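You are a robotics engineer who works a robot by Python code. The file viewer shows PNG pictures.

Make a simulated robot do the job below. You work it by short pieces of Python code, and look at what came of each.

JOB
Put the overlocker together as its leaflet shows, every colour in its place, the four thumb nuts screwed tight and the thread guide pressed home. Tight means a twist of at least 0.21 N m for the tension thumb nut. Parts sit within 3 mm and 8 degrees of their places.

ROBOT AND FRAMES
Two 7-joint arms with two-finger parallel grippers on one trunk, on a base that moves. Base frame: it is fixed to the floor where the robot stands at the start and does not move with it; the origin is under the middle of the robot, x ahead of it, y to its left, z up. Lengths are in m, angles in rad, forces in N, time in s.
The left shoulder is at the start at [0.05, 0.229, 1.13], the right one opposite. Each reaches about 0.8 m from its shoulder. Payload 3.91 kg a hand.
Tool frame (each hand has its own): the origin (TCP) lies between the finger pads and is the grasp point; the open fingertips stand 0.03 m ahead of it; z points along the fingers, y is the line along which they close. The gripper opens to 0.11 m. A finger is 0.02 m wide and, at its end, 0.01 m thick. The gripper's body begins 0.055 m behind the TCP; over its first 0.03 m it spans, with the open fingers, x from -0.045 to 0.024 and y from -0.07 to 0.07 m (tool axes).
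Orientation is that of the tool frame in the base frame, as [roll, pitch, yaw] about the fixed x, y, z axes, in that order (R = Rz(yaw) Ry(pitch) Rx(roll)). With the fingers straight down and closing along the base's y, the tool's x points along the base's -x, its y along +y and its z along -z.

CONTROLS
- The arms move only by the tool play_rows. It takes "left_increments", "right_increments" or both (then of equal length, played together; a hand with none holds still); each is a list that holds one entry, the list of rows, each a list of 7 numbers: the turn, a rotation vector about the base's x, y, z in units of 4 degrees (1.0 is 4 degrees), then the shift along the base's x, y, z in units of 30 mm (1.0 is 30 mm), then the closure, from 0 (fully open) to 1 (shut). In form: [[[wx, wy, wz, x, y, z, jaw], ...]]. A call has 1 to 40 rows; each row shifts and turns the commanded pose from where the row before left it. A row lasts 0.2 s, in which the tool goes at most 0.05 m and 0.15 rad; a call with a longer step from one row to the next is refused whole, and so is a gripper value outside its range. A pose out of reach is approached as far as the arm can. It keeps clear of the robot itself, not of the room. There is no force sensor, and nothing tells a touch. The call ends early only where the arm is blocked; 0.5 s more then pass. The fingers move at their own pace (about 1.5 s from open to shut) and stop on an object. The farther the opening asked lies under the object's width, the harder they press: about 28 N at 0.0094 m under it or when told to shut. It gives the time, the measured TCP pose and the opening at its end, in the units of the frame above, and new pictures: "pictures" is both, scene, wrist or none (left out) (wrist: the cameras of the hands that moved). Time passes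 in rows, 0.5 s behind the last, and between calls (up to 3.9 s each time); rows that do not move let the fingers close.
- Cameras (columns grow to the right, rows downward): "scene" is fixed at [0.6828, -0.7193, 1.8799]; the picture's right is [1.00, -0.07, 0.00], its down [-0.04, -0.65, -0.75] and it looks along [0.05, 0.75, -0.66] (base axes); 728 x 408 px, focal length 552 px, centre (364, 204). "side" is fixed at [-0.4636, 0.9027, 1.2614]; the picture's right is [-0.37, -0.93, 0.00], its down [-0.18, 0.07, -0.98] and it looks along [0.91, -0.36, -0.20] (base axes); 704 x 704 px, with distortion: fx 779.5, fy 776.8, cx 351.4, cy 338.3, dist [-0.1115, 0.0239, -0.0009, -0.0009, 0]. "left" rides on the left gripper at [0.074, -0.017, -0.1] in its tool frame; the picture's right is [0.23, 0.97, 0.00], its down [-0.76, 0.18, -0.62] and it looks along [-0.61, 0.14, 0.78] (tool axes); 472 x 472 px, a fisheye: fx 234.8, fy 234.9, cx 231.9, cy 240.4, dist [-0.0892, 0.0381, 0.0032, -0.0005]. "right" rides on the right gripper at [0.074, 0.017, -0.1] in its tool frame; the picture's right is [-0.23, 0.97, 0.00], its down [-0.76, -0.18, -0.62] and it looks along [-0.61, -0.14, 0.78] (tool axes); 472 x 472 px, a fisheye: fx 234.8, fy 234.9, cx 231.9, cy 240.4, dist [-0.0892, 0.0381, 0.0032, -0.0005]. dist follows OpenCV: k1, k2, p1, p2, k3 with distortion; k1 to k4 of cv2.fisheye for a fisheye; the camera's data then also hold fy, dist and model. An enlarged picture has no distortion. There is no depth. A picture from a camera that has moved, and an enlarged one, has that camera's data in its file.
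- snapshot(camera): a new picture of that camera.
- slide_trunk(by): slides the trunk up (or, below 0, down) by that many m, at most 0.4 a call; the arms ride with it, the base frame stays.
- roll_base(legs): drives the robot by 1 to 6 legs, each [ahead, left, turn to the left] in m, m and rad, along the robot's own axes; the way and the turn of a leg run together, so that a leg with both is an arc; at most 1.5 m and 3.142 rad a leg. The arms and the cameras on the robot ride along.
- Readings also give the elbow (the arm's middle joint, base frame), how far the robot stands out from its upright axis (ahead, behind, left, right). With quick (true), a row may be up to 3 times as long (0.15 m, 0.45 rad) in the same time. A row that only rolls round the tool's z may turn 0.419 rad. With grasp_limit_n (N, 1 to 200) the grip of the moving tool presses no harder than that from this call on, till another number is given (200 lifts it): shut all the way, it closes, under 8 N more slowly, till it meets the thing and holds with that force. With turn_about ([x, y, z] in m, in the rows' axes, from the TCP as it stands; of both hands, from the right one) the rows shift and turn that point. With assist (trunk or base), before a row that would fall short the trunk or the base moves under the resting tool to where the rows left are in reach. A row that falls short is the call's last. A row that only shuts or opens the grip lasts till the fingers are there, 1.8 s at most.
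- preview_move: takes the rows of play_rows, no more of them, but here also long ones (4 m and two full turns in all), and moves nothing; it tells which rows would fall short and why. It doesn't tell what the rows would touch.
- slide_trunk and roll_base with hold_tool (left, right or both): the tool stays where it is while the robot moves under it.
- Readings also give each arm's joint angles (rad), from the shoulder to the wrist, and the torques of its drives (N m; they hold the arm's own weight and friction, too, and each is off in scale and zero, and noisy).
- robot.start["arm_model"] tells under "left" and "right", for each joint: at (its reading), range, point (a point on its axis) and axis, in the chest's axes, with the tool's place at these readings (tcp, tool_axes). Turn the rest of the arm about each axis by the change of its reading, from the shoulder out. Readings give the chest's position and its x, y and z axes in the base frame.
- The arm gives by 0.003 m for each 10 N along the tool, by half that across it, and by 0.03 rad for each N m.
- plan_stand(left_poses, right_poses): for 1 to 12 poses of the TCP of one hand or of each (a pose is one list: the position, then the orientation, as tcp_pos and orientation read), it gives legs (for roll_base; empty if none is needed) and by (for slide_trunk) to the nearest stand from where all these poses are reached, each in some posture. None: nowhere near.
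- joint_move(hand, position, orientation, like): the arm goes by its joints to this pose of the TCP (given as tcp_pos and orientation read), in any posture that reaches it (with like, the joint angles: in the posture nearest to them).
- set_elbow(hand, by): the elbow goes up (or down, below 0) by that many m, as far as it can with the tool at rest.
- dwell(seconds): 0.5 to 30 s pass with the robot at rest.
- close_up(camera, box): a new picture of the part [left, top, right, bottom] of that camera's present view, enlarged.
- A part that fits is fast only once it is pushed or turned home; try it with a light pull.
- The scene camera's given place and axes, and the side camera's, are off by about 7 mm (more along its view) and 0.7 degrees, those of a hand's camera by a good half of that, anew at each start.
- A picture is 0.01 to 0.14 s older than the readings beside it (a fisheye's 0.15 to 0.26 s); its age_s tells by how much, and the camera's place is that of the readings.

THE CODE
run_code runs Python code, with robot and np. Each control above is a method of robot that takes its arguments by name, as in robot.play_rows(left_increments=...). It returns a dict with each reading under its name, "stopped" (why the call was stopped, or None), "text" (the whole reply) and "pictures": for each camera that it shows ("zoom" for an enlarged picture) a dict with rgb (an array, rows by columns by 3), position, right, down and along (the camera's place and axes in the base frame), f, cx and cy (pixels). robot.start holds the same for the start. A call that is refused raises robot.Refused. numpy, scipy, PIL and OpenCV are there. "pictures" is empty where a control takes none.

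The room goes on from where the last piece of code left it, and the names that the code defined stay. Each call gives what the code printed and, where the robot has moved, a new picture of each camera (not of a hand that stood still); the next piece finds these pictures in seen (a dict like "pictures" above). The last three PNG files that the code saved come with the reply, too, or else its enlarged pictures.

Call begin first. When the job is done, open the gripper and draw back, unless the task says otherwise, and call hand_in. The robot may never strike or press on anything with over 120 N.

Request:
begin()

```text
The code runs in /workdir/runs/start0.
time: 0.0
left_tcp_pos: [0.4064, 0.3974, 1.0646]
left_orientation: [-3.142, 0.0, -3.139]
left_finger_gap: 0.1099
left_joint angles: [-0.417, 2.028, 0.518, 1.787, 1.988, -1.538, 0.421]
left_joint torques: [8.01, 6.44, 5.59, -2.48, 0.01, 0.01, -0.16]
left_elbow: [0.1246, 0.5047, 1.2555]
right_tcp_pos: [0.4546, -0.0317, 1.0998]
right_orientation: [3.138, -0.001, -3.14]
right_finger_gap: 0.1098
right_joint angles: [1.843, 0.295, -1.431, 1.48, -1.325, 1.806, -1.909]
right_joint torques: [18.93, 0.86, 6.32, -0.84, 0.16, 0.01, -0.06]
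right_elbow: [0.3397, -0.3004, 1.2151]
trunk travel left (down, up): [-0.35, 0.153]
robot x, y, heading: [0.0027, -0.0001, 0.003]
stands out: [0.5, 0.295, 0.573, 0.363]
chest position: [-0.0009, -0.0004, 1.1311]
chest axes: [[1.0, 0.0, 0.0], [0.0, 1.0, 0.0], [0.0, 0.0, 1.0]]
at 0 s; pictures: scene, right, left, side
```

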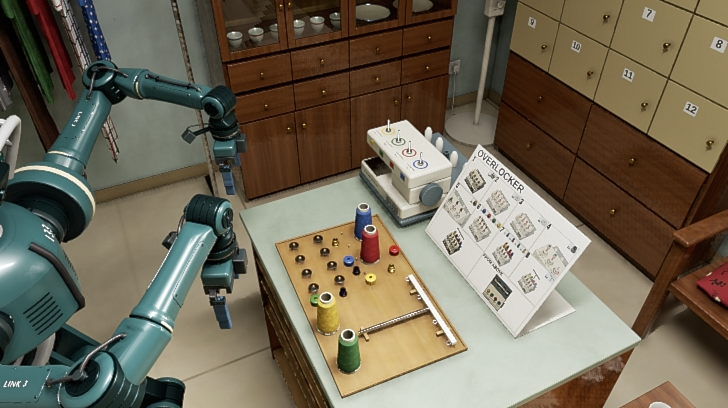

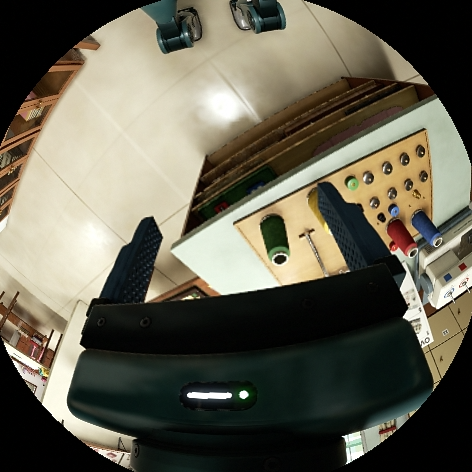

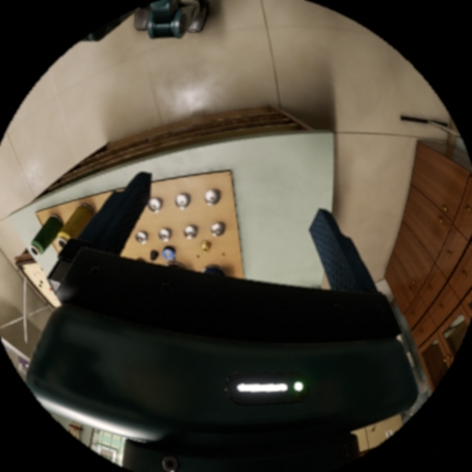

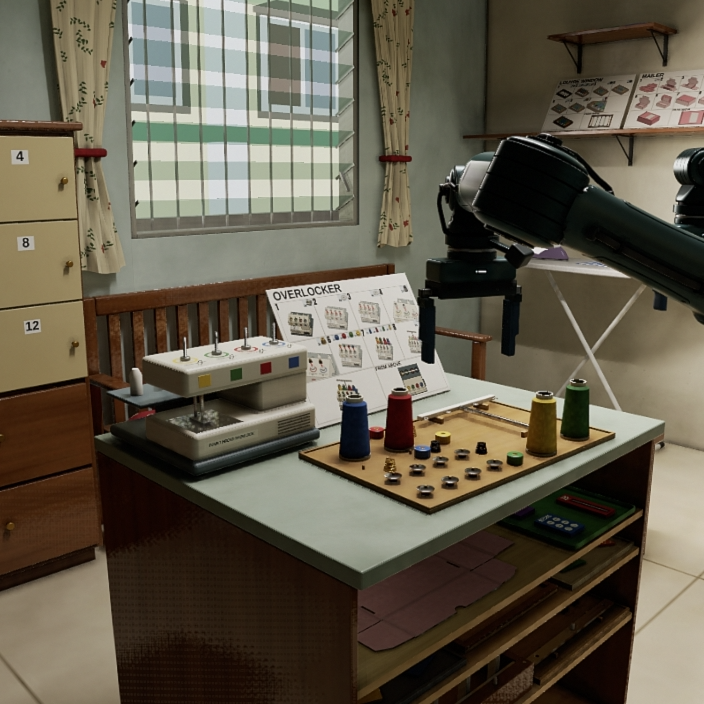

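```python
from PIL import Image
import cv2
def save(p,name,scale=1):
    im=Image.fromarray(p['rgb'] if isinstance(p,dict) else p)
    if scale!=1: im=im.resize((int(im.width*scale),int(im.height*scale)),Image.LANCZOS)
    im.save(name)
r=robot.close_up(camera='scene',box=[420,135,600,345]); print(r['text']); save(r['pictures']['zoom'],'a.png')
r=robot.close_up(camera='side',box=[260,265,460,425]); save(r['pictures']['zoom'],'b.png')
print({k:v for k,v in r['pictures']['zoom'].items() if k!='rgb'}, r['pictures']['zoom']['rgb'].shape)
r=robot.close_up(camera='scene',box=[265,190,475,400]); save(r['pictures']['zoom'],'c.png')
print(robot.start.keys()); print(robot.start['arm_model'])
```

```text
1.94 times; it has an f, cx and cy of its own
{'position': array([-0.4636,  0.9027,  1.2614]), 'right': array([-0.3657, -0.9307,  0.    ]), 'down': array([-0.1817,  0.0714, -0.9807]), 'along': array([ 0.9128, -0.3587, -0.1953]), 'f': 2735.0, 'cx': 321.3, 'cy': 328.1, 'age_s': 0.038} (704, 704, 3)
dict_keys(['stopped', 'text', 'time', 'left_tcp_pos', 'left_orientation', 'left_finger_gap', 'left_joint angles', 'left_joint torques', 'left_elbow', 'right_tcp_pos', 'right_orientation', 'right_finger_gap', 'right_joint angles', 'right_joint torques', 'right_elbow', 'trunk travel left (down, up)', 'robot x, y, heading', 'stands out', 'chest position', 'chest axes', 'pictures', 'arm_model'])
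{'left': {'at': [-0.41644, 2.02737, 0.51854, 1.78792, 1.98845, -1.53781, 0.42045], 'range': [[-1.15192, 2.96706], [-0.40143, 2.56563], [-2.56563, 2.56563], [0.03491, 2.51327], [-2.86234, 2.86234], [-2.00713, 2.00713], [-3.00197, 3.00197]], 'point': [[0.05, 0.1646, 0.0], [0.05, 0.229, 0.0], [0.0666, 0.3125, 0.0375], [0.1248, 0.5029, 0.1261], [0.2201, 0.4804, 0.1311], [0.4063, 0.3975, 0.1244], [0.4064, 0.3975, 0.0694]], 'axis': [[0.0, -1.0, 0.0], [0.9145, 0.0, -0.4045], [-0.1783, -0.8976, -0.4032], [0.1378, 0.3829, -0.9134], [-0.913, 0.4067, 0.0327], [-0.4069, -0.9135, -0.0003], [-0.0004, -0.0002, 1.0]], 'slides': [False, False, False, False, False, False, False], 'tcp': [0.4064, 0.3975, -0.0656], 'tool_axes': [[-1.0, -0.0014, -0.0004], [-0.0014, 1.0, 0.0002], [0.0004, 0.0002, -1.0]]}, 'right': {'at': [1.84342, 0.29496, -1.4303, 1.47934, -1.32453, 1.80694, -1.90887], 'range': [[-1.15192, 2.96706], [-0.40143, 2.56563], [-2.56563, 2.56563], [0.03491, 2.51327], [-2.86234, 2.86234], [-2.00713, 2.00713], [-3.00197, 3.00197]], 'point': [[0.05, -0.1646, 0.0], [0.05, -0.229, 0.0], [0.1357, -0.256, 0.024], [0.3405, -0.3002, 0.0841], [0.3893, -0.2197, 0.1114], [0.4552, -0.0326, 0.1593], [0.4552, -0.0326, 0.1043]], 'axis': [[0.0, -1.0, 0.0], [0.2692, 0.0, -0.9631], [0.9215, -0.2907, 0.2576], [-0.3057, -0.134, 0.9426], [0.3227, 0.9169, 0.235], [-0.9433, 0.332, -0.0001], [0.0004, 0.001, -1.0]], 'slides': [False, False, False, False, False, False, False], 'tcp': [0.4553, -0.0324, -0.0307], 'tool_axes': [[-1.0, 0.0002, -0.0004], [0.0002, 1.0, 0.001], [0.0004, 0.001, -1.0]]}}
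at 0 s; pictures: a.png, b.png, c.png
```

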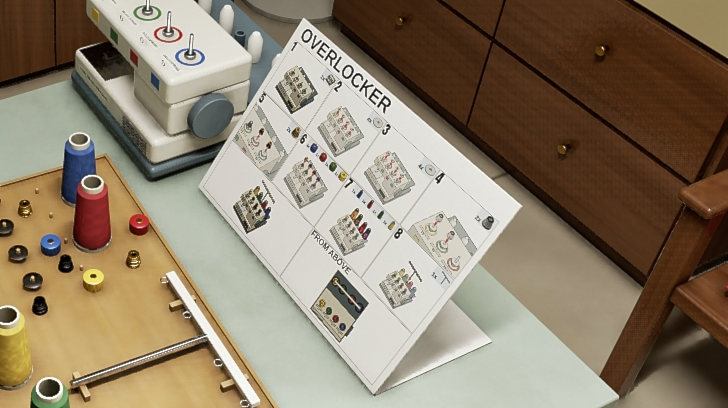

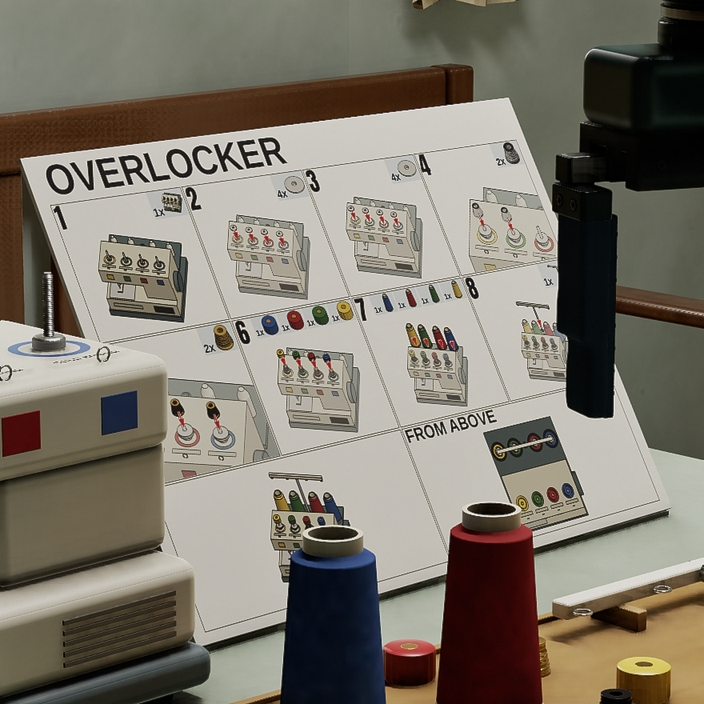

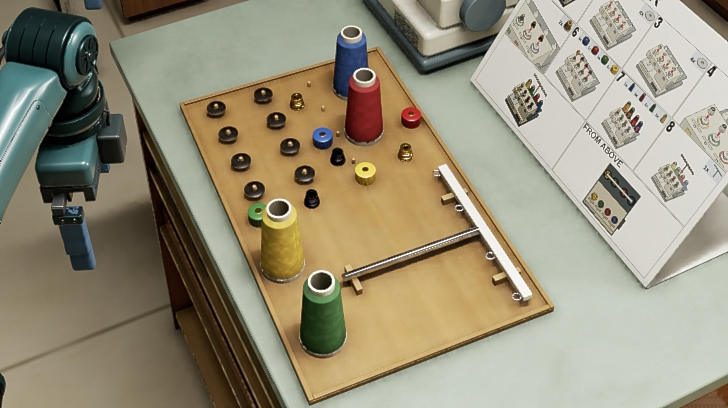

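```python
def zoom(cam,box,name=None,scale=1):
    r=robot.close_up(camera=cam,box=[int(round(b)) for b in box]); p=r['pictures']['zoom']
    if name: save(p,name,scale)
    return p
zoom('side',[270,300,350,380],'a.png')
zoom('side',[340,295,420,375],'b.png')
zoom('side',[300,335,390,410],'c.png')
```

```text
at 0 s; pictures: a.png, b.png, c.png
```

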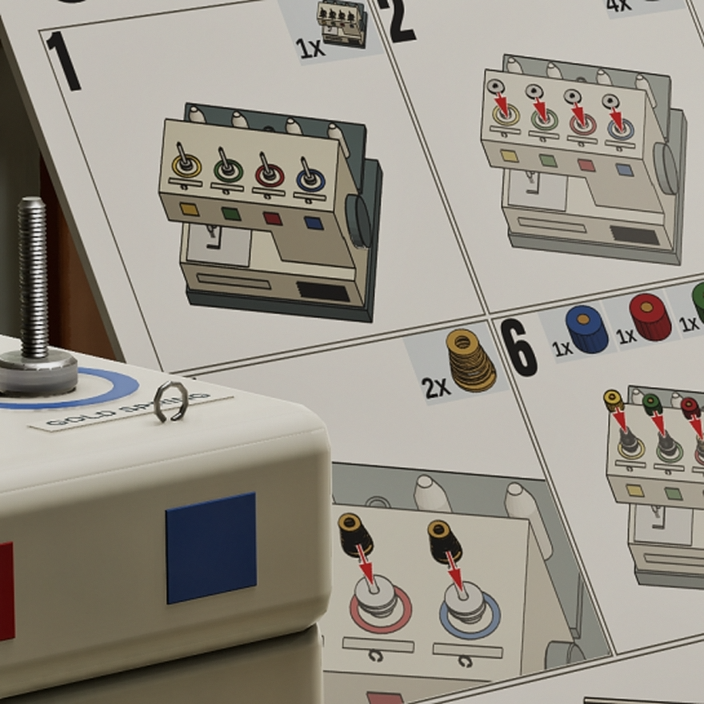

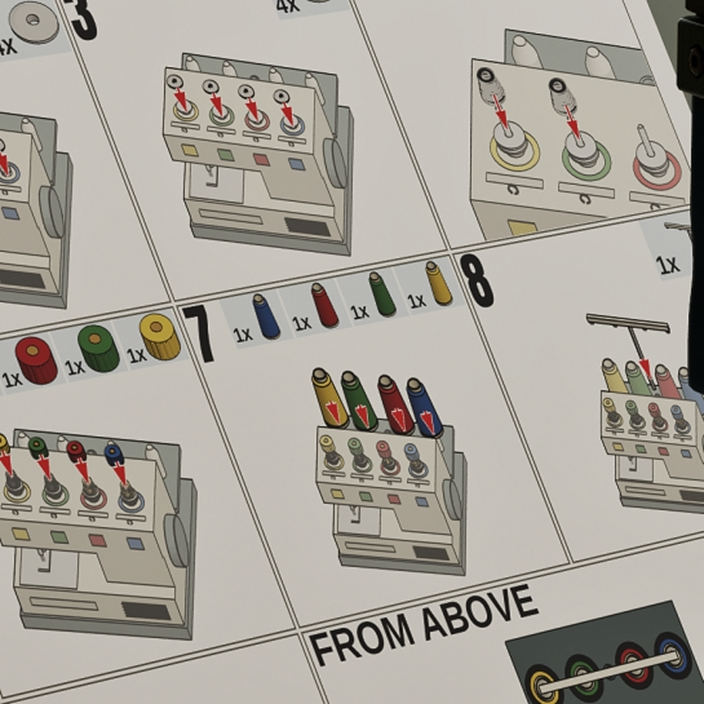

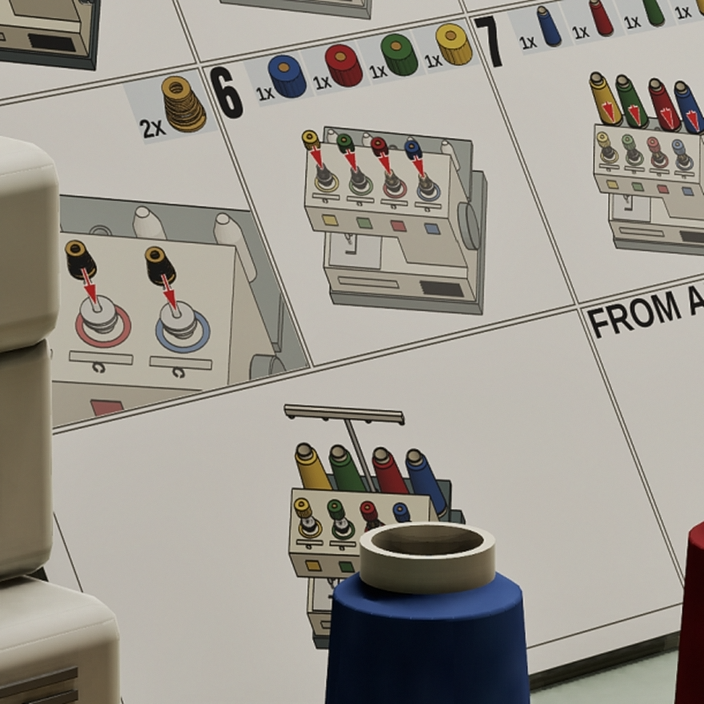

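```python
zoom('scene',[440,160,540,230],'a.png',1.6)
zoom('scene',[490,210,590,280],'b.png',1.6)
zoom('scene',[440,215,540,315],'c.png',1.6)
```

```text
at 0 s; pictures: a.png, b.png, c.png
```

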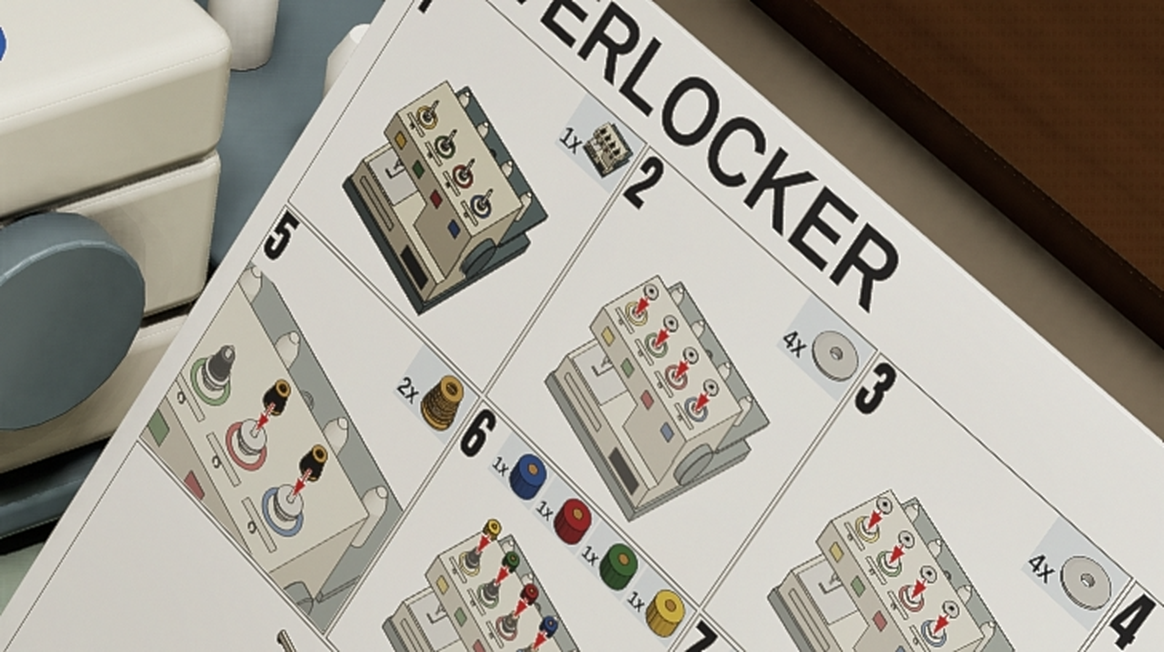

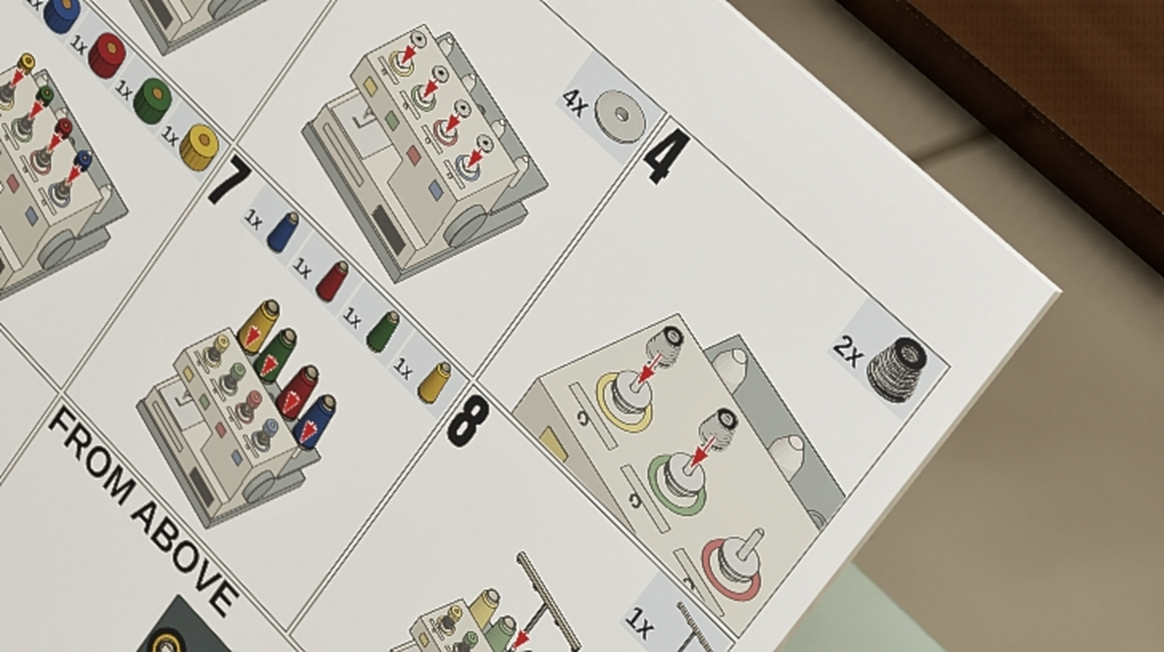

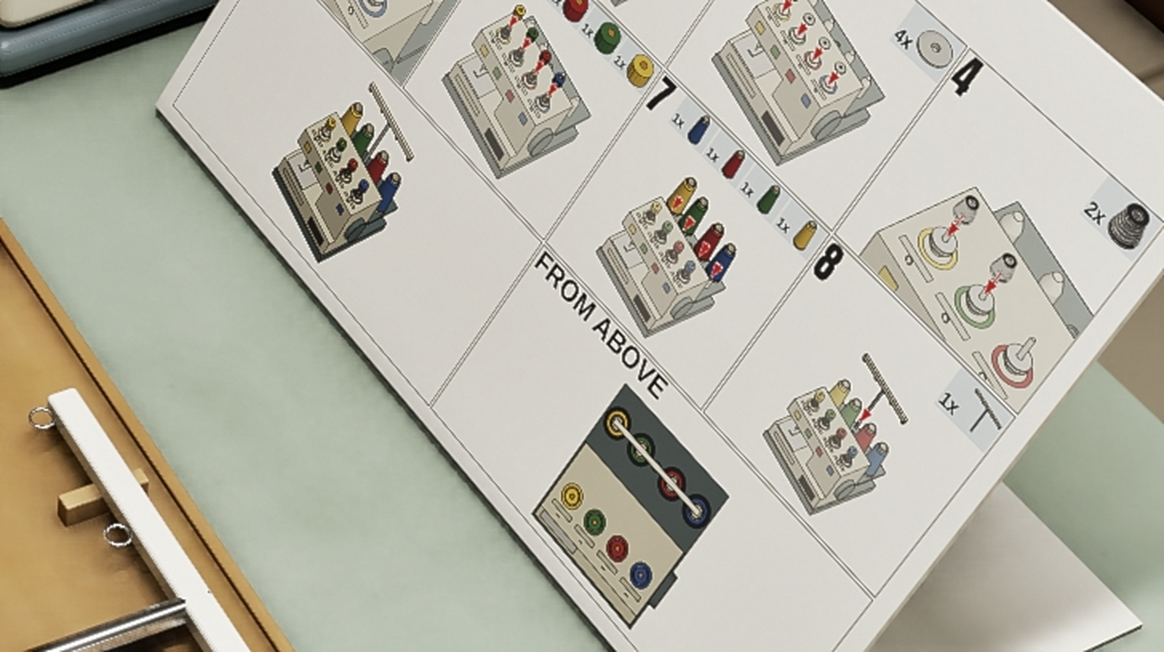

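```python
zoom('side',[100,310,330,490],'a.png',1.5)
zoom('side',[370,420,530,510],'b.png',1.8)
zoom('scene',[350,110,475,230],'c.png',1.8)
```

```text
at 0 s; pictures: a.png, b.png, c.png
```

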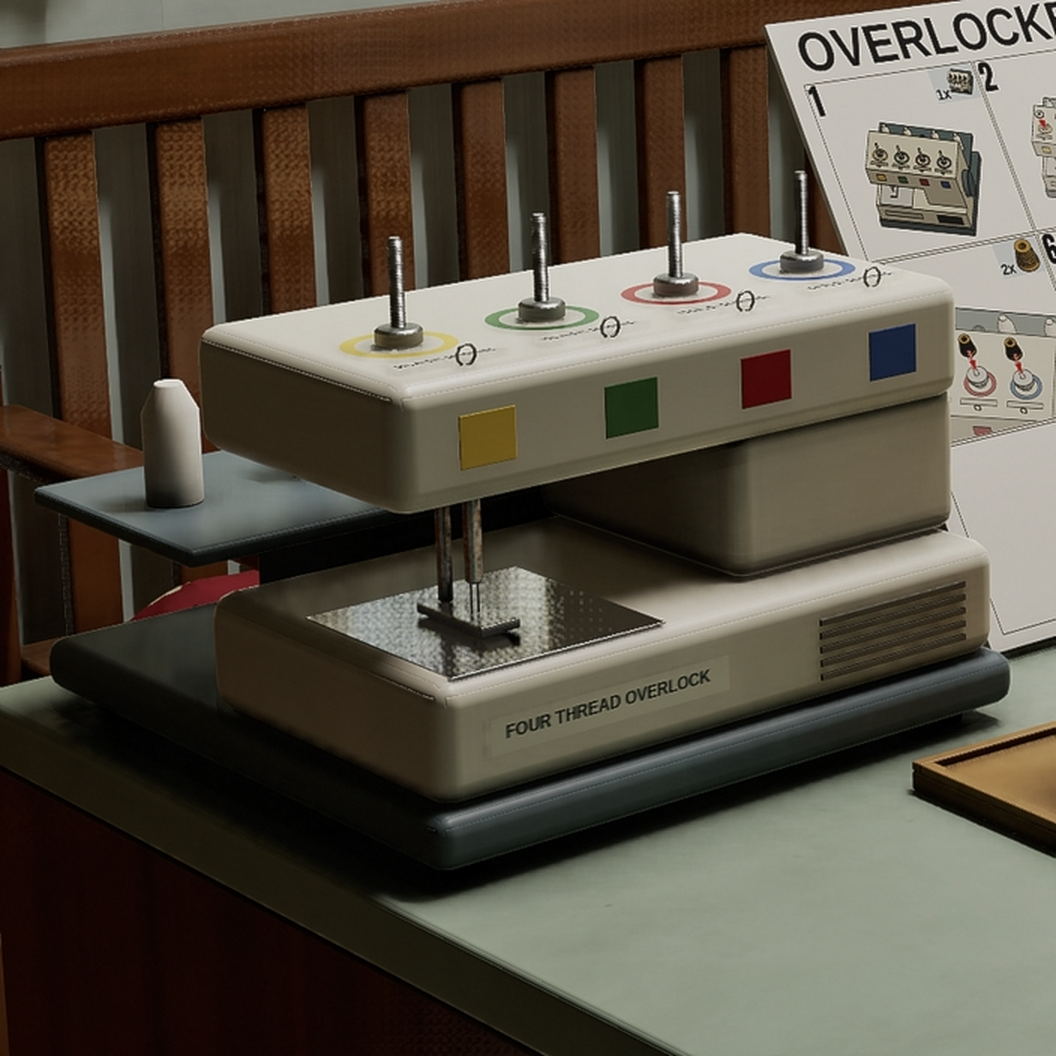

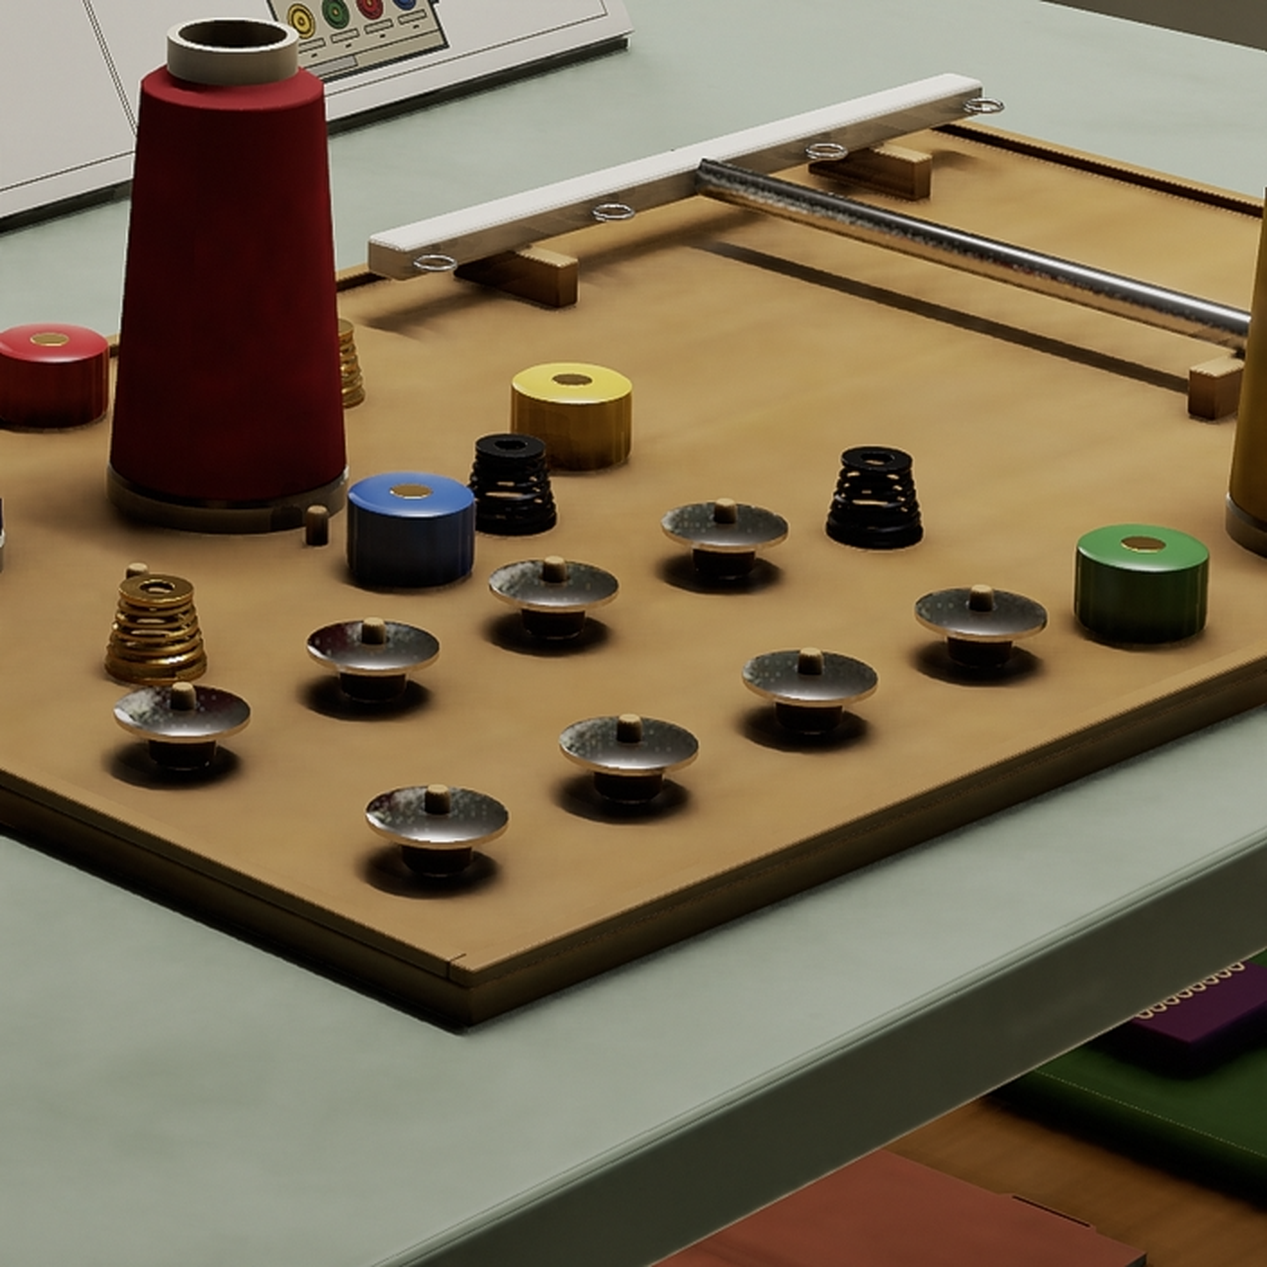

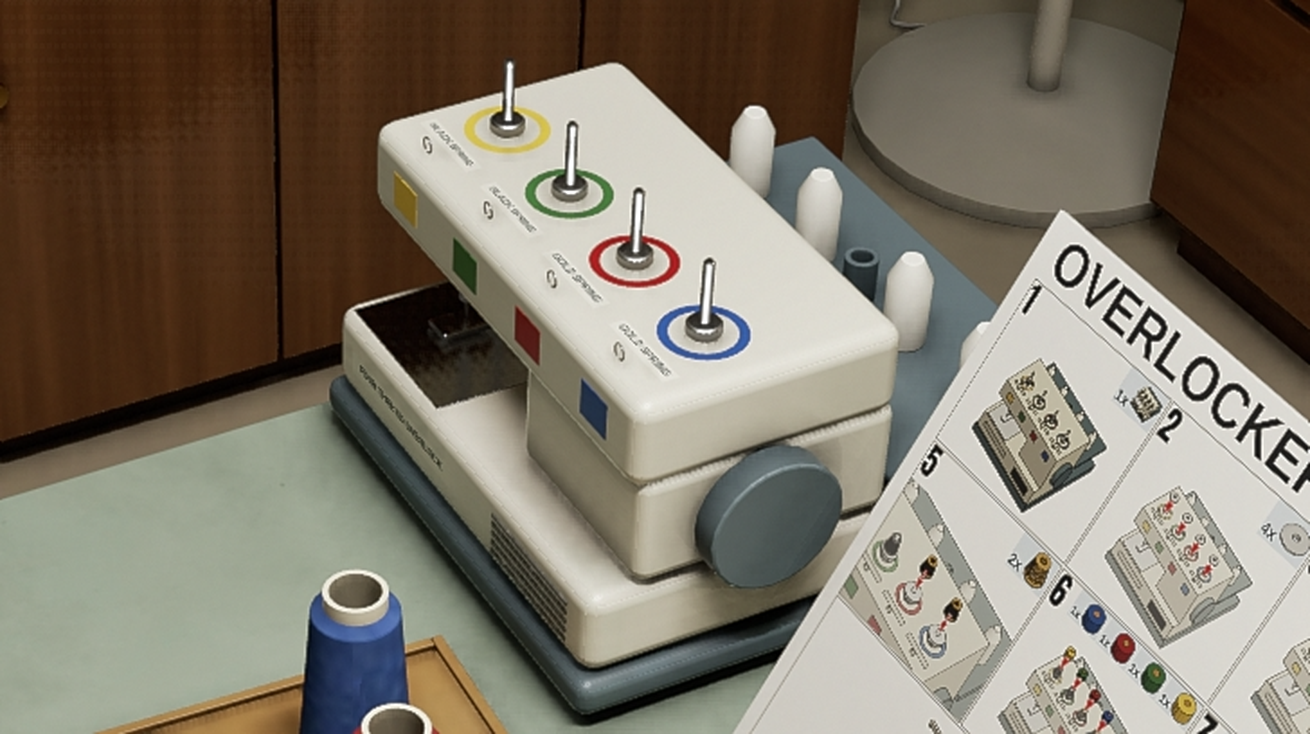

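```python
zoom('side',[378,455,468,505],'a.png',1.6)
zoom('scene',[282,228,402,308],'b.png',1.8)
zoom('side',[170,320,290,380],'c.png',1.8)
```

```text
at 0 s; pictures: a.png, b.png, c.png
```

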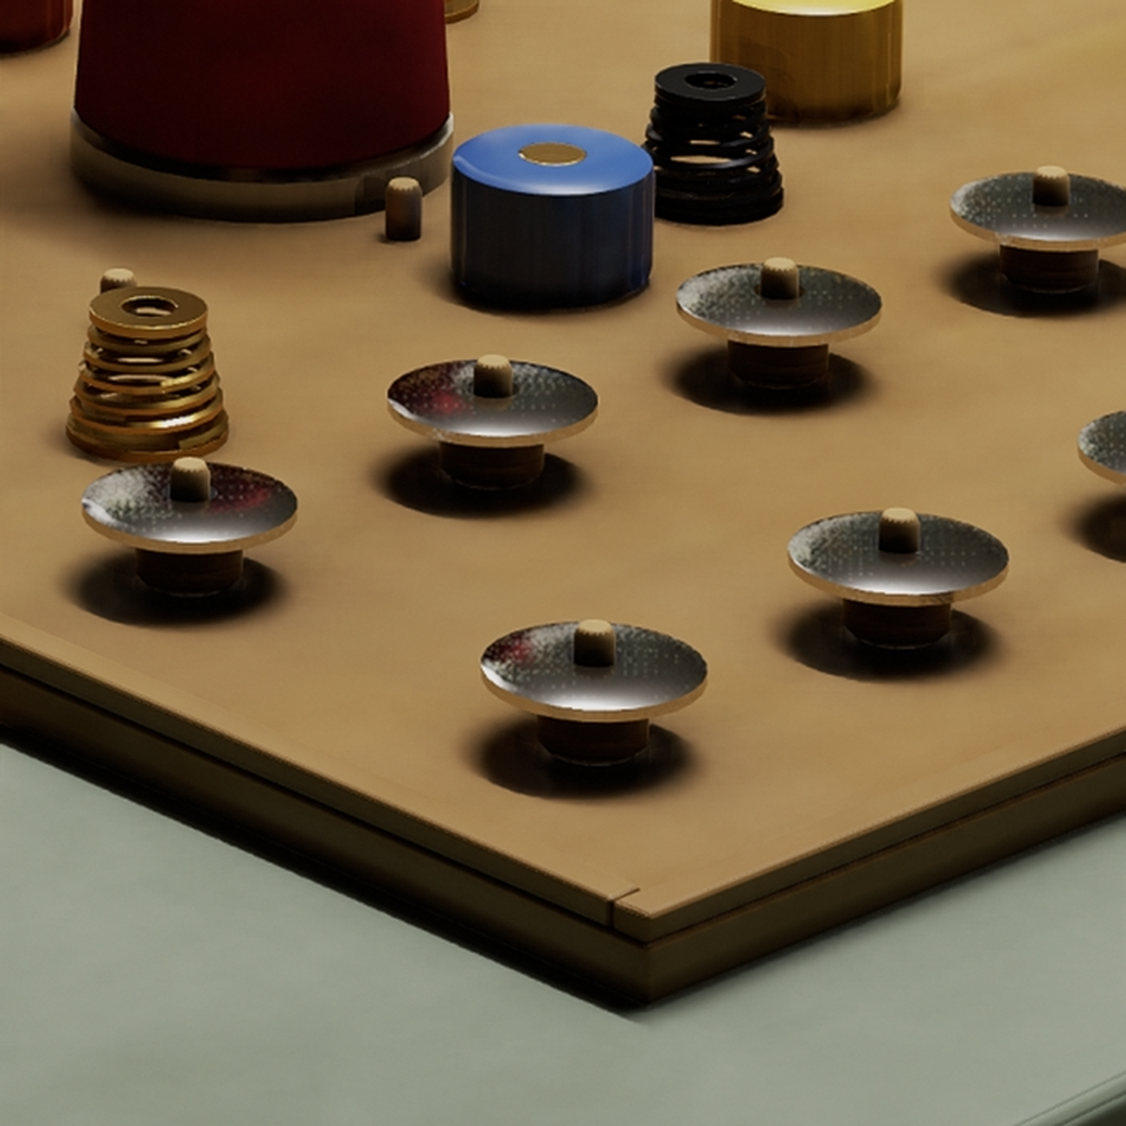

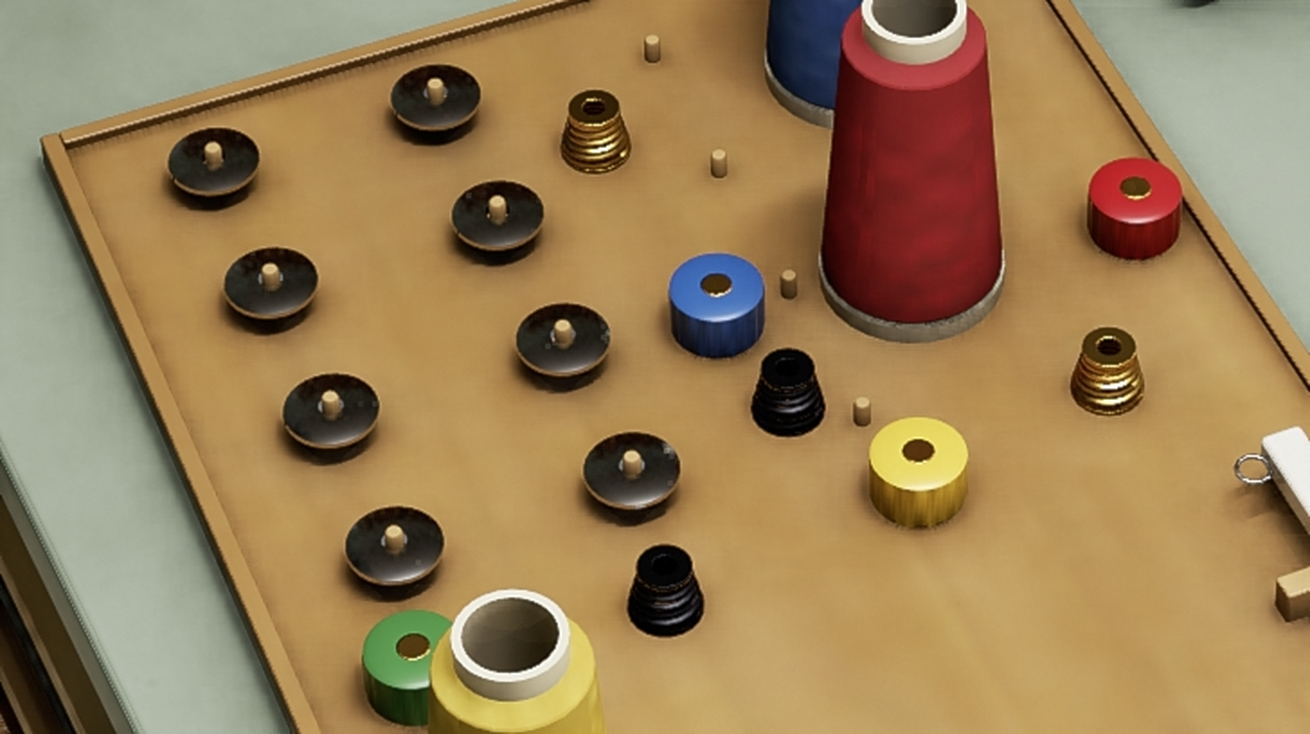

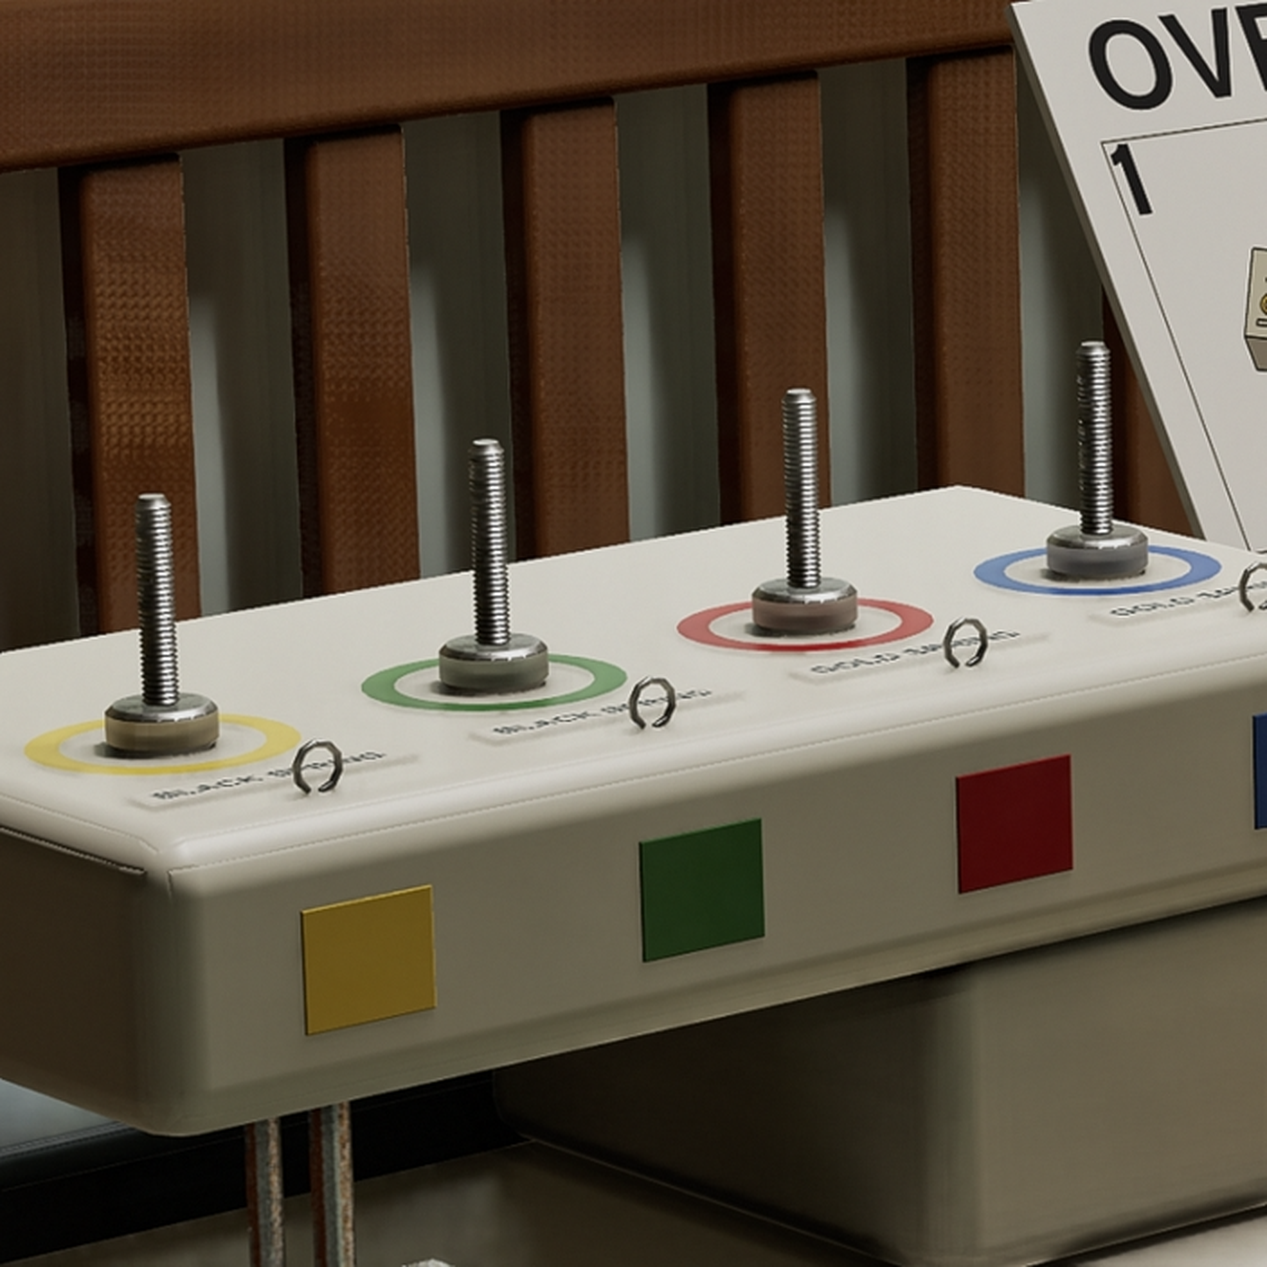

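```python
import time
from scipy.spatial.transform import Rotation as Rot
np.set_printoptions(precision=4,suppress=True,linewidth=150)
def ray(p,u,v):
    d=p['along']+p['right']*(u-p['cx'])/p['f']+p['down']*(v-p['cy'])/p.get('fy',p['f'])
    return np.array(p['position']),d/np.linalg.norm(d)
def tri(rays):
    A=np.zeros((3,3));b=np.zeros(3)
    for o,d in rays:
        M=np.eye(3)-np.outer(d,d);A+=M;b+=M@o
    x=np.linalg.solve(A,b)
    return x,[float(np.linalg.norm(np.cross(x-o,d))) for o,d in rays]
def atz(r,z):
    o,d=r; return o+d*(z-o[2])/d[2]
sA=zoom('side',[170,320,290,380]); cA=zoom('scene',[350,110,475,230])
sB=zoom('side',[370,420,530,510]); cB=zoom('scene',[282,228,402,308])
for n,p in dict(sA=sA,cA=cA,sB=sB,cB=cB).items(): print(n,{k:v for k,v in p.items() if k!='rgb'},p['rgb'].shape)
k=1/1.8
for n,a,b in [('Y',(152,496),(510,62)),('G',(485,442),(572,124)),('R',(798,392),(639,190)),('B',(1092,344),(709,260))]:
    print(n,tri([ray(sA,a[0]*k,a[1]*k),ray(cA,b[0]*k,b[1]*k)]))
for n,a,b in [('d00',(437,789),(213,146)),('d01',(629,718),(270,267)),('d02',(811,652),(331,395)),('d03',(982,589),(394,530)),('d10',(182,686),(435,82)),('d11',(373,622),(497,200)),('d12',(554,560),(563,324)),('d13',(725,502),(632,455)),
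  ('nB',(410,491),(716,285)),('nY',(571,379),(918,450)),('nG',(1142,544),(413,647)),('nR',(49,339),(1135,187)),('sg1',(156,586),(594,106)),('sk1',(510,444),(788,367)),('sk2',(877,457),(663,565)),('cR',(233,34),(914,10))]:
    print(n,tri([ray(sB,a[0]*k,a[1]*k),ray(cB,b[0]*k,b[1]*k)]))
for c in robot.start['pictures']: print(c,{k:v for k,v in robot.start['pictures'][c].items() if k!='rgb'})
zoom('scene',[505,180,550,215],'a.png',1.5)
zoom('scene',[530,235,585,280],'b.png',1.5)
zoom('scene',[440,190,485,230],'c.png',1.5)
```

```text
sA {'position': array([-0.4636,  0.9027,  1.2614]), 'right': array([-0.3657, -0.9307,  0.    ]), 'down': array([-0.1817,  0.0714, -0.9807]), 'along': array([ 0.9128, -0.3587, -0.1953]), 'f': 4535.8, 'cx': 1061.3, 'cy': 282.9, 'age_s': 0.038} (704, 704, 3)
cA {'position': array([ 0.6828, -0.7193,  1.8799]), 'right': array([ 0.9978, -0.0663,  0.    ]), 'down': array([-0.0435, -0.6548, -0.7545]), 'along': array([ 0.05  ,  0.7529, -0.6563]), 'f': 1875.8, 'cx': 199.1, 'cy': 319.6, 'age_s': 0.025} (408, 728, 3)
sB {'position': array([-0.4636,  0.9027,  1.2614]), 'right': array([-0.3657, -0.9307,  0.    ]), 'down': array([-0.1817,  0.0714, -0.9807]), 'along': array([ 0.9128, -0.3587, -0.1953]), 'f': 3382.6, 'cx': -81.1, 'cy': -204.8, 'age_s': 0.038} (704, 704, 3)
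cB {'position': array([ 0.6828, -0.7193,  1.8799]), 'right': array([ 0.9978, -0.0663,  0.    ]), 'down': array([-0.0435, -0.6548, -0.7545]), 'along': array([ 0.05  ,  0.7529, -0.6563]), 'f': 2813.7, 'cx': 476.2, 'cy': -122.4, 'age_s': 0.025} (408, 728, 3)
Y (array([0.8526, 0.6869, 0.9952]), [0.010371005296756493, 0.010371005296756507])
G (array([0.8762, 0.6277, 0.9965]), [0.00973643916594139, 0.009736439165941335])
R (array([0.9005, 0.5682, 0.9975]), [0.009069582516717013, 0.009069582516716851])
B (array([0.9244, 0.5089, 0.9986]), [0.008578662940998823, 0.00857866294099873])
d00 (array([0.5618, 0.3726, 0.7953]), [0.0022560192804775754, 0.002256019280477719])
d01 (array([0.5799, 0.3197, 0.7964]), [0.0018749189500471774, 0.0018749189500472637])
d02 (array([0.5982, 0.2667, 0.7973]), [0.001359924854429966, 0.001359924854429849])
d03 (array([0.6163, 0.214 , 0.7983]), [0.0010789792011473517, 0.0010789792011474777])
d10 (array([0.6292, 0.397 , 0.7955]), [0.003366076910341129, 0.0033660769103411505])
d11 (array([0.6473, 0.3441, 0.7964]), [0.0029565733672241934, 0.002956573367224132])
d12 (array([0.6657, 0.2912, 0.7974]), [0.0025433768324606694, 0.0025433768324608225])
d13 (array([0.6838, 0.2384, 0.7983]), [0.002200981321289386, 0.0022009813212895404])
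nB (array([0.7111, 0.303 , 0.7994]), [0.003506135594464455, 0.0035061355944644005])
nY (array([0.7649, 0.2336, 0.8012]), [0.0032283524670235924, 0.0032283524670235547])
nG (array([0.6217, 0.1699, 0.801 ]), [0.001071817338856435, 0.0010718173388563294])
nR (array([0.8382, 0.3362, 0.7998]), [0.005011535767968056, 0.005011535767968216])
sg1 (array([0.6776, 0.3809, 0.7984]), [0.003749131623882369, 0.003749131623882476])
sk1 (array([0.7301, 0.2681, 0.8004]), [0.0031444401660692253, 0.003144440166069416])
sk2 (array([0.691 , 0.1949, 0.8014]), [0.002043460850825941, 0.002043460850826057])
cR (array([0.77  , 0.3201, 0.8921]), [0.00479042286798708, 0.004790422867986983])
scene {'position': array([ 0.6828, -0.7193,  1.8799]), 'right': array([ 0.9978, -0.0663,  0.    ]), 'down': array([-0.0435, -0.6548, -0.7545]), 'along': array([ 0.05  ,  0.7529, -0.6563]), 'f': 551.7, 'cx': 364.0, 'cy': 204.0, 'age_s': 0.025}
right {'position': array([ 0.3826, -0.0155,  1.1994]), 'right': array([0.228 , 0.9737, 0.0029]), 'down': array([ 0.7611, -0.1801,  0.6231]), 'along': array([ 0.6073, -0.1399, -0.7821]), 'f': 234.8, 'cx': 231.9, 'cy': 240.4, 'fy': 234.9, 'dist': array([-0.0892,  0.0381,  0.0032, -0.0005]), 'model': 'fisheye', 'age_s': 0.251}
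left {'position': array([0.3331, 0.3815, 1.1644]), 'right': array([-0.2298,  0.9732,  0.0005]), 'down': array([0.7607, 0.1793, 0.6239]), 'along': array([ 0.6071,  0.1438, -0.7815]), 'f': 234.8, 'cx': 231.9, 'cy': 240.4, 'fy': 234.9, 'dist': array([-0.0892,  0.0381,  0.0032, -0.0005]), 'model': 'fisheye', 'age_s': 0.201}
side {'position': array([-0.4636,  0.9027,  1.2614]), 'right': array([-0.3657, -0.9307,  0.    ]), 'down': array([-0.1817,  0.0714, -0.9807]), 'along': array([ 0.9128, -0.3587, -0.1953]), 'f': 779.5, 'cx': 351.4, 'cy': 338.3, 'fy': 776.8, 'dist': array([-0.1115,  0.0239, -0.0009, -0.0009,  0.    ]), 'model': 'radial', 'age_s': 0.038}
at 0 s; pictures: a.png, b.png, c.png
```

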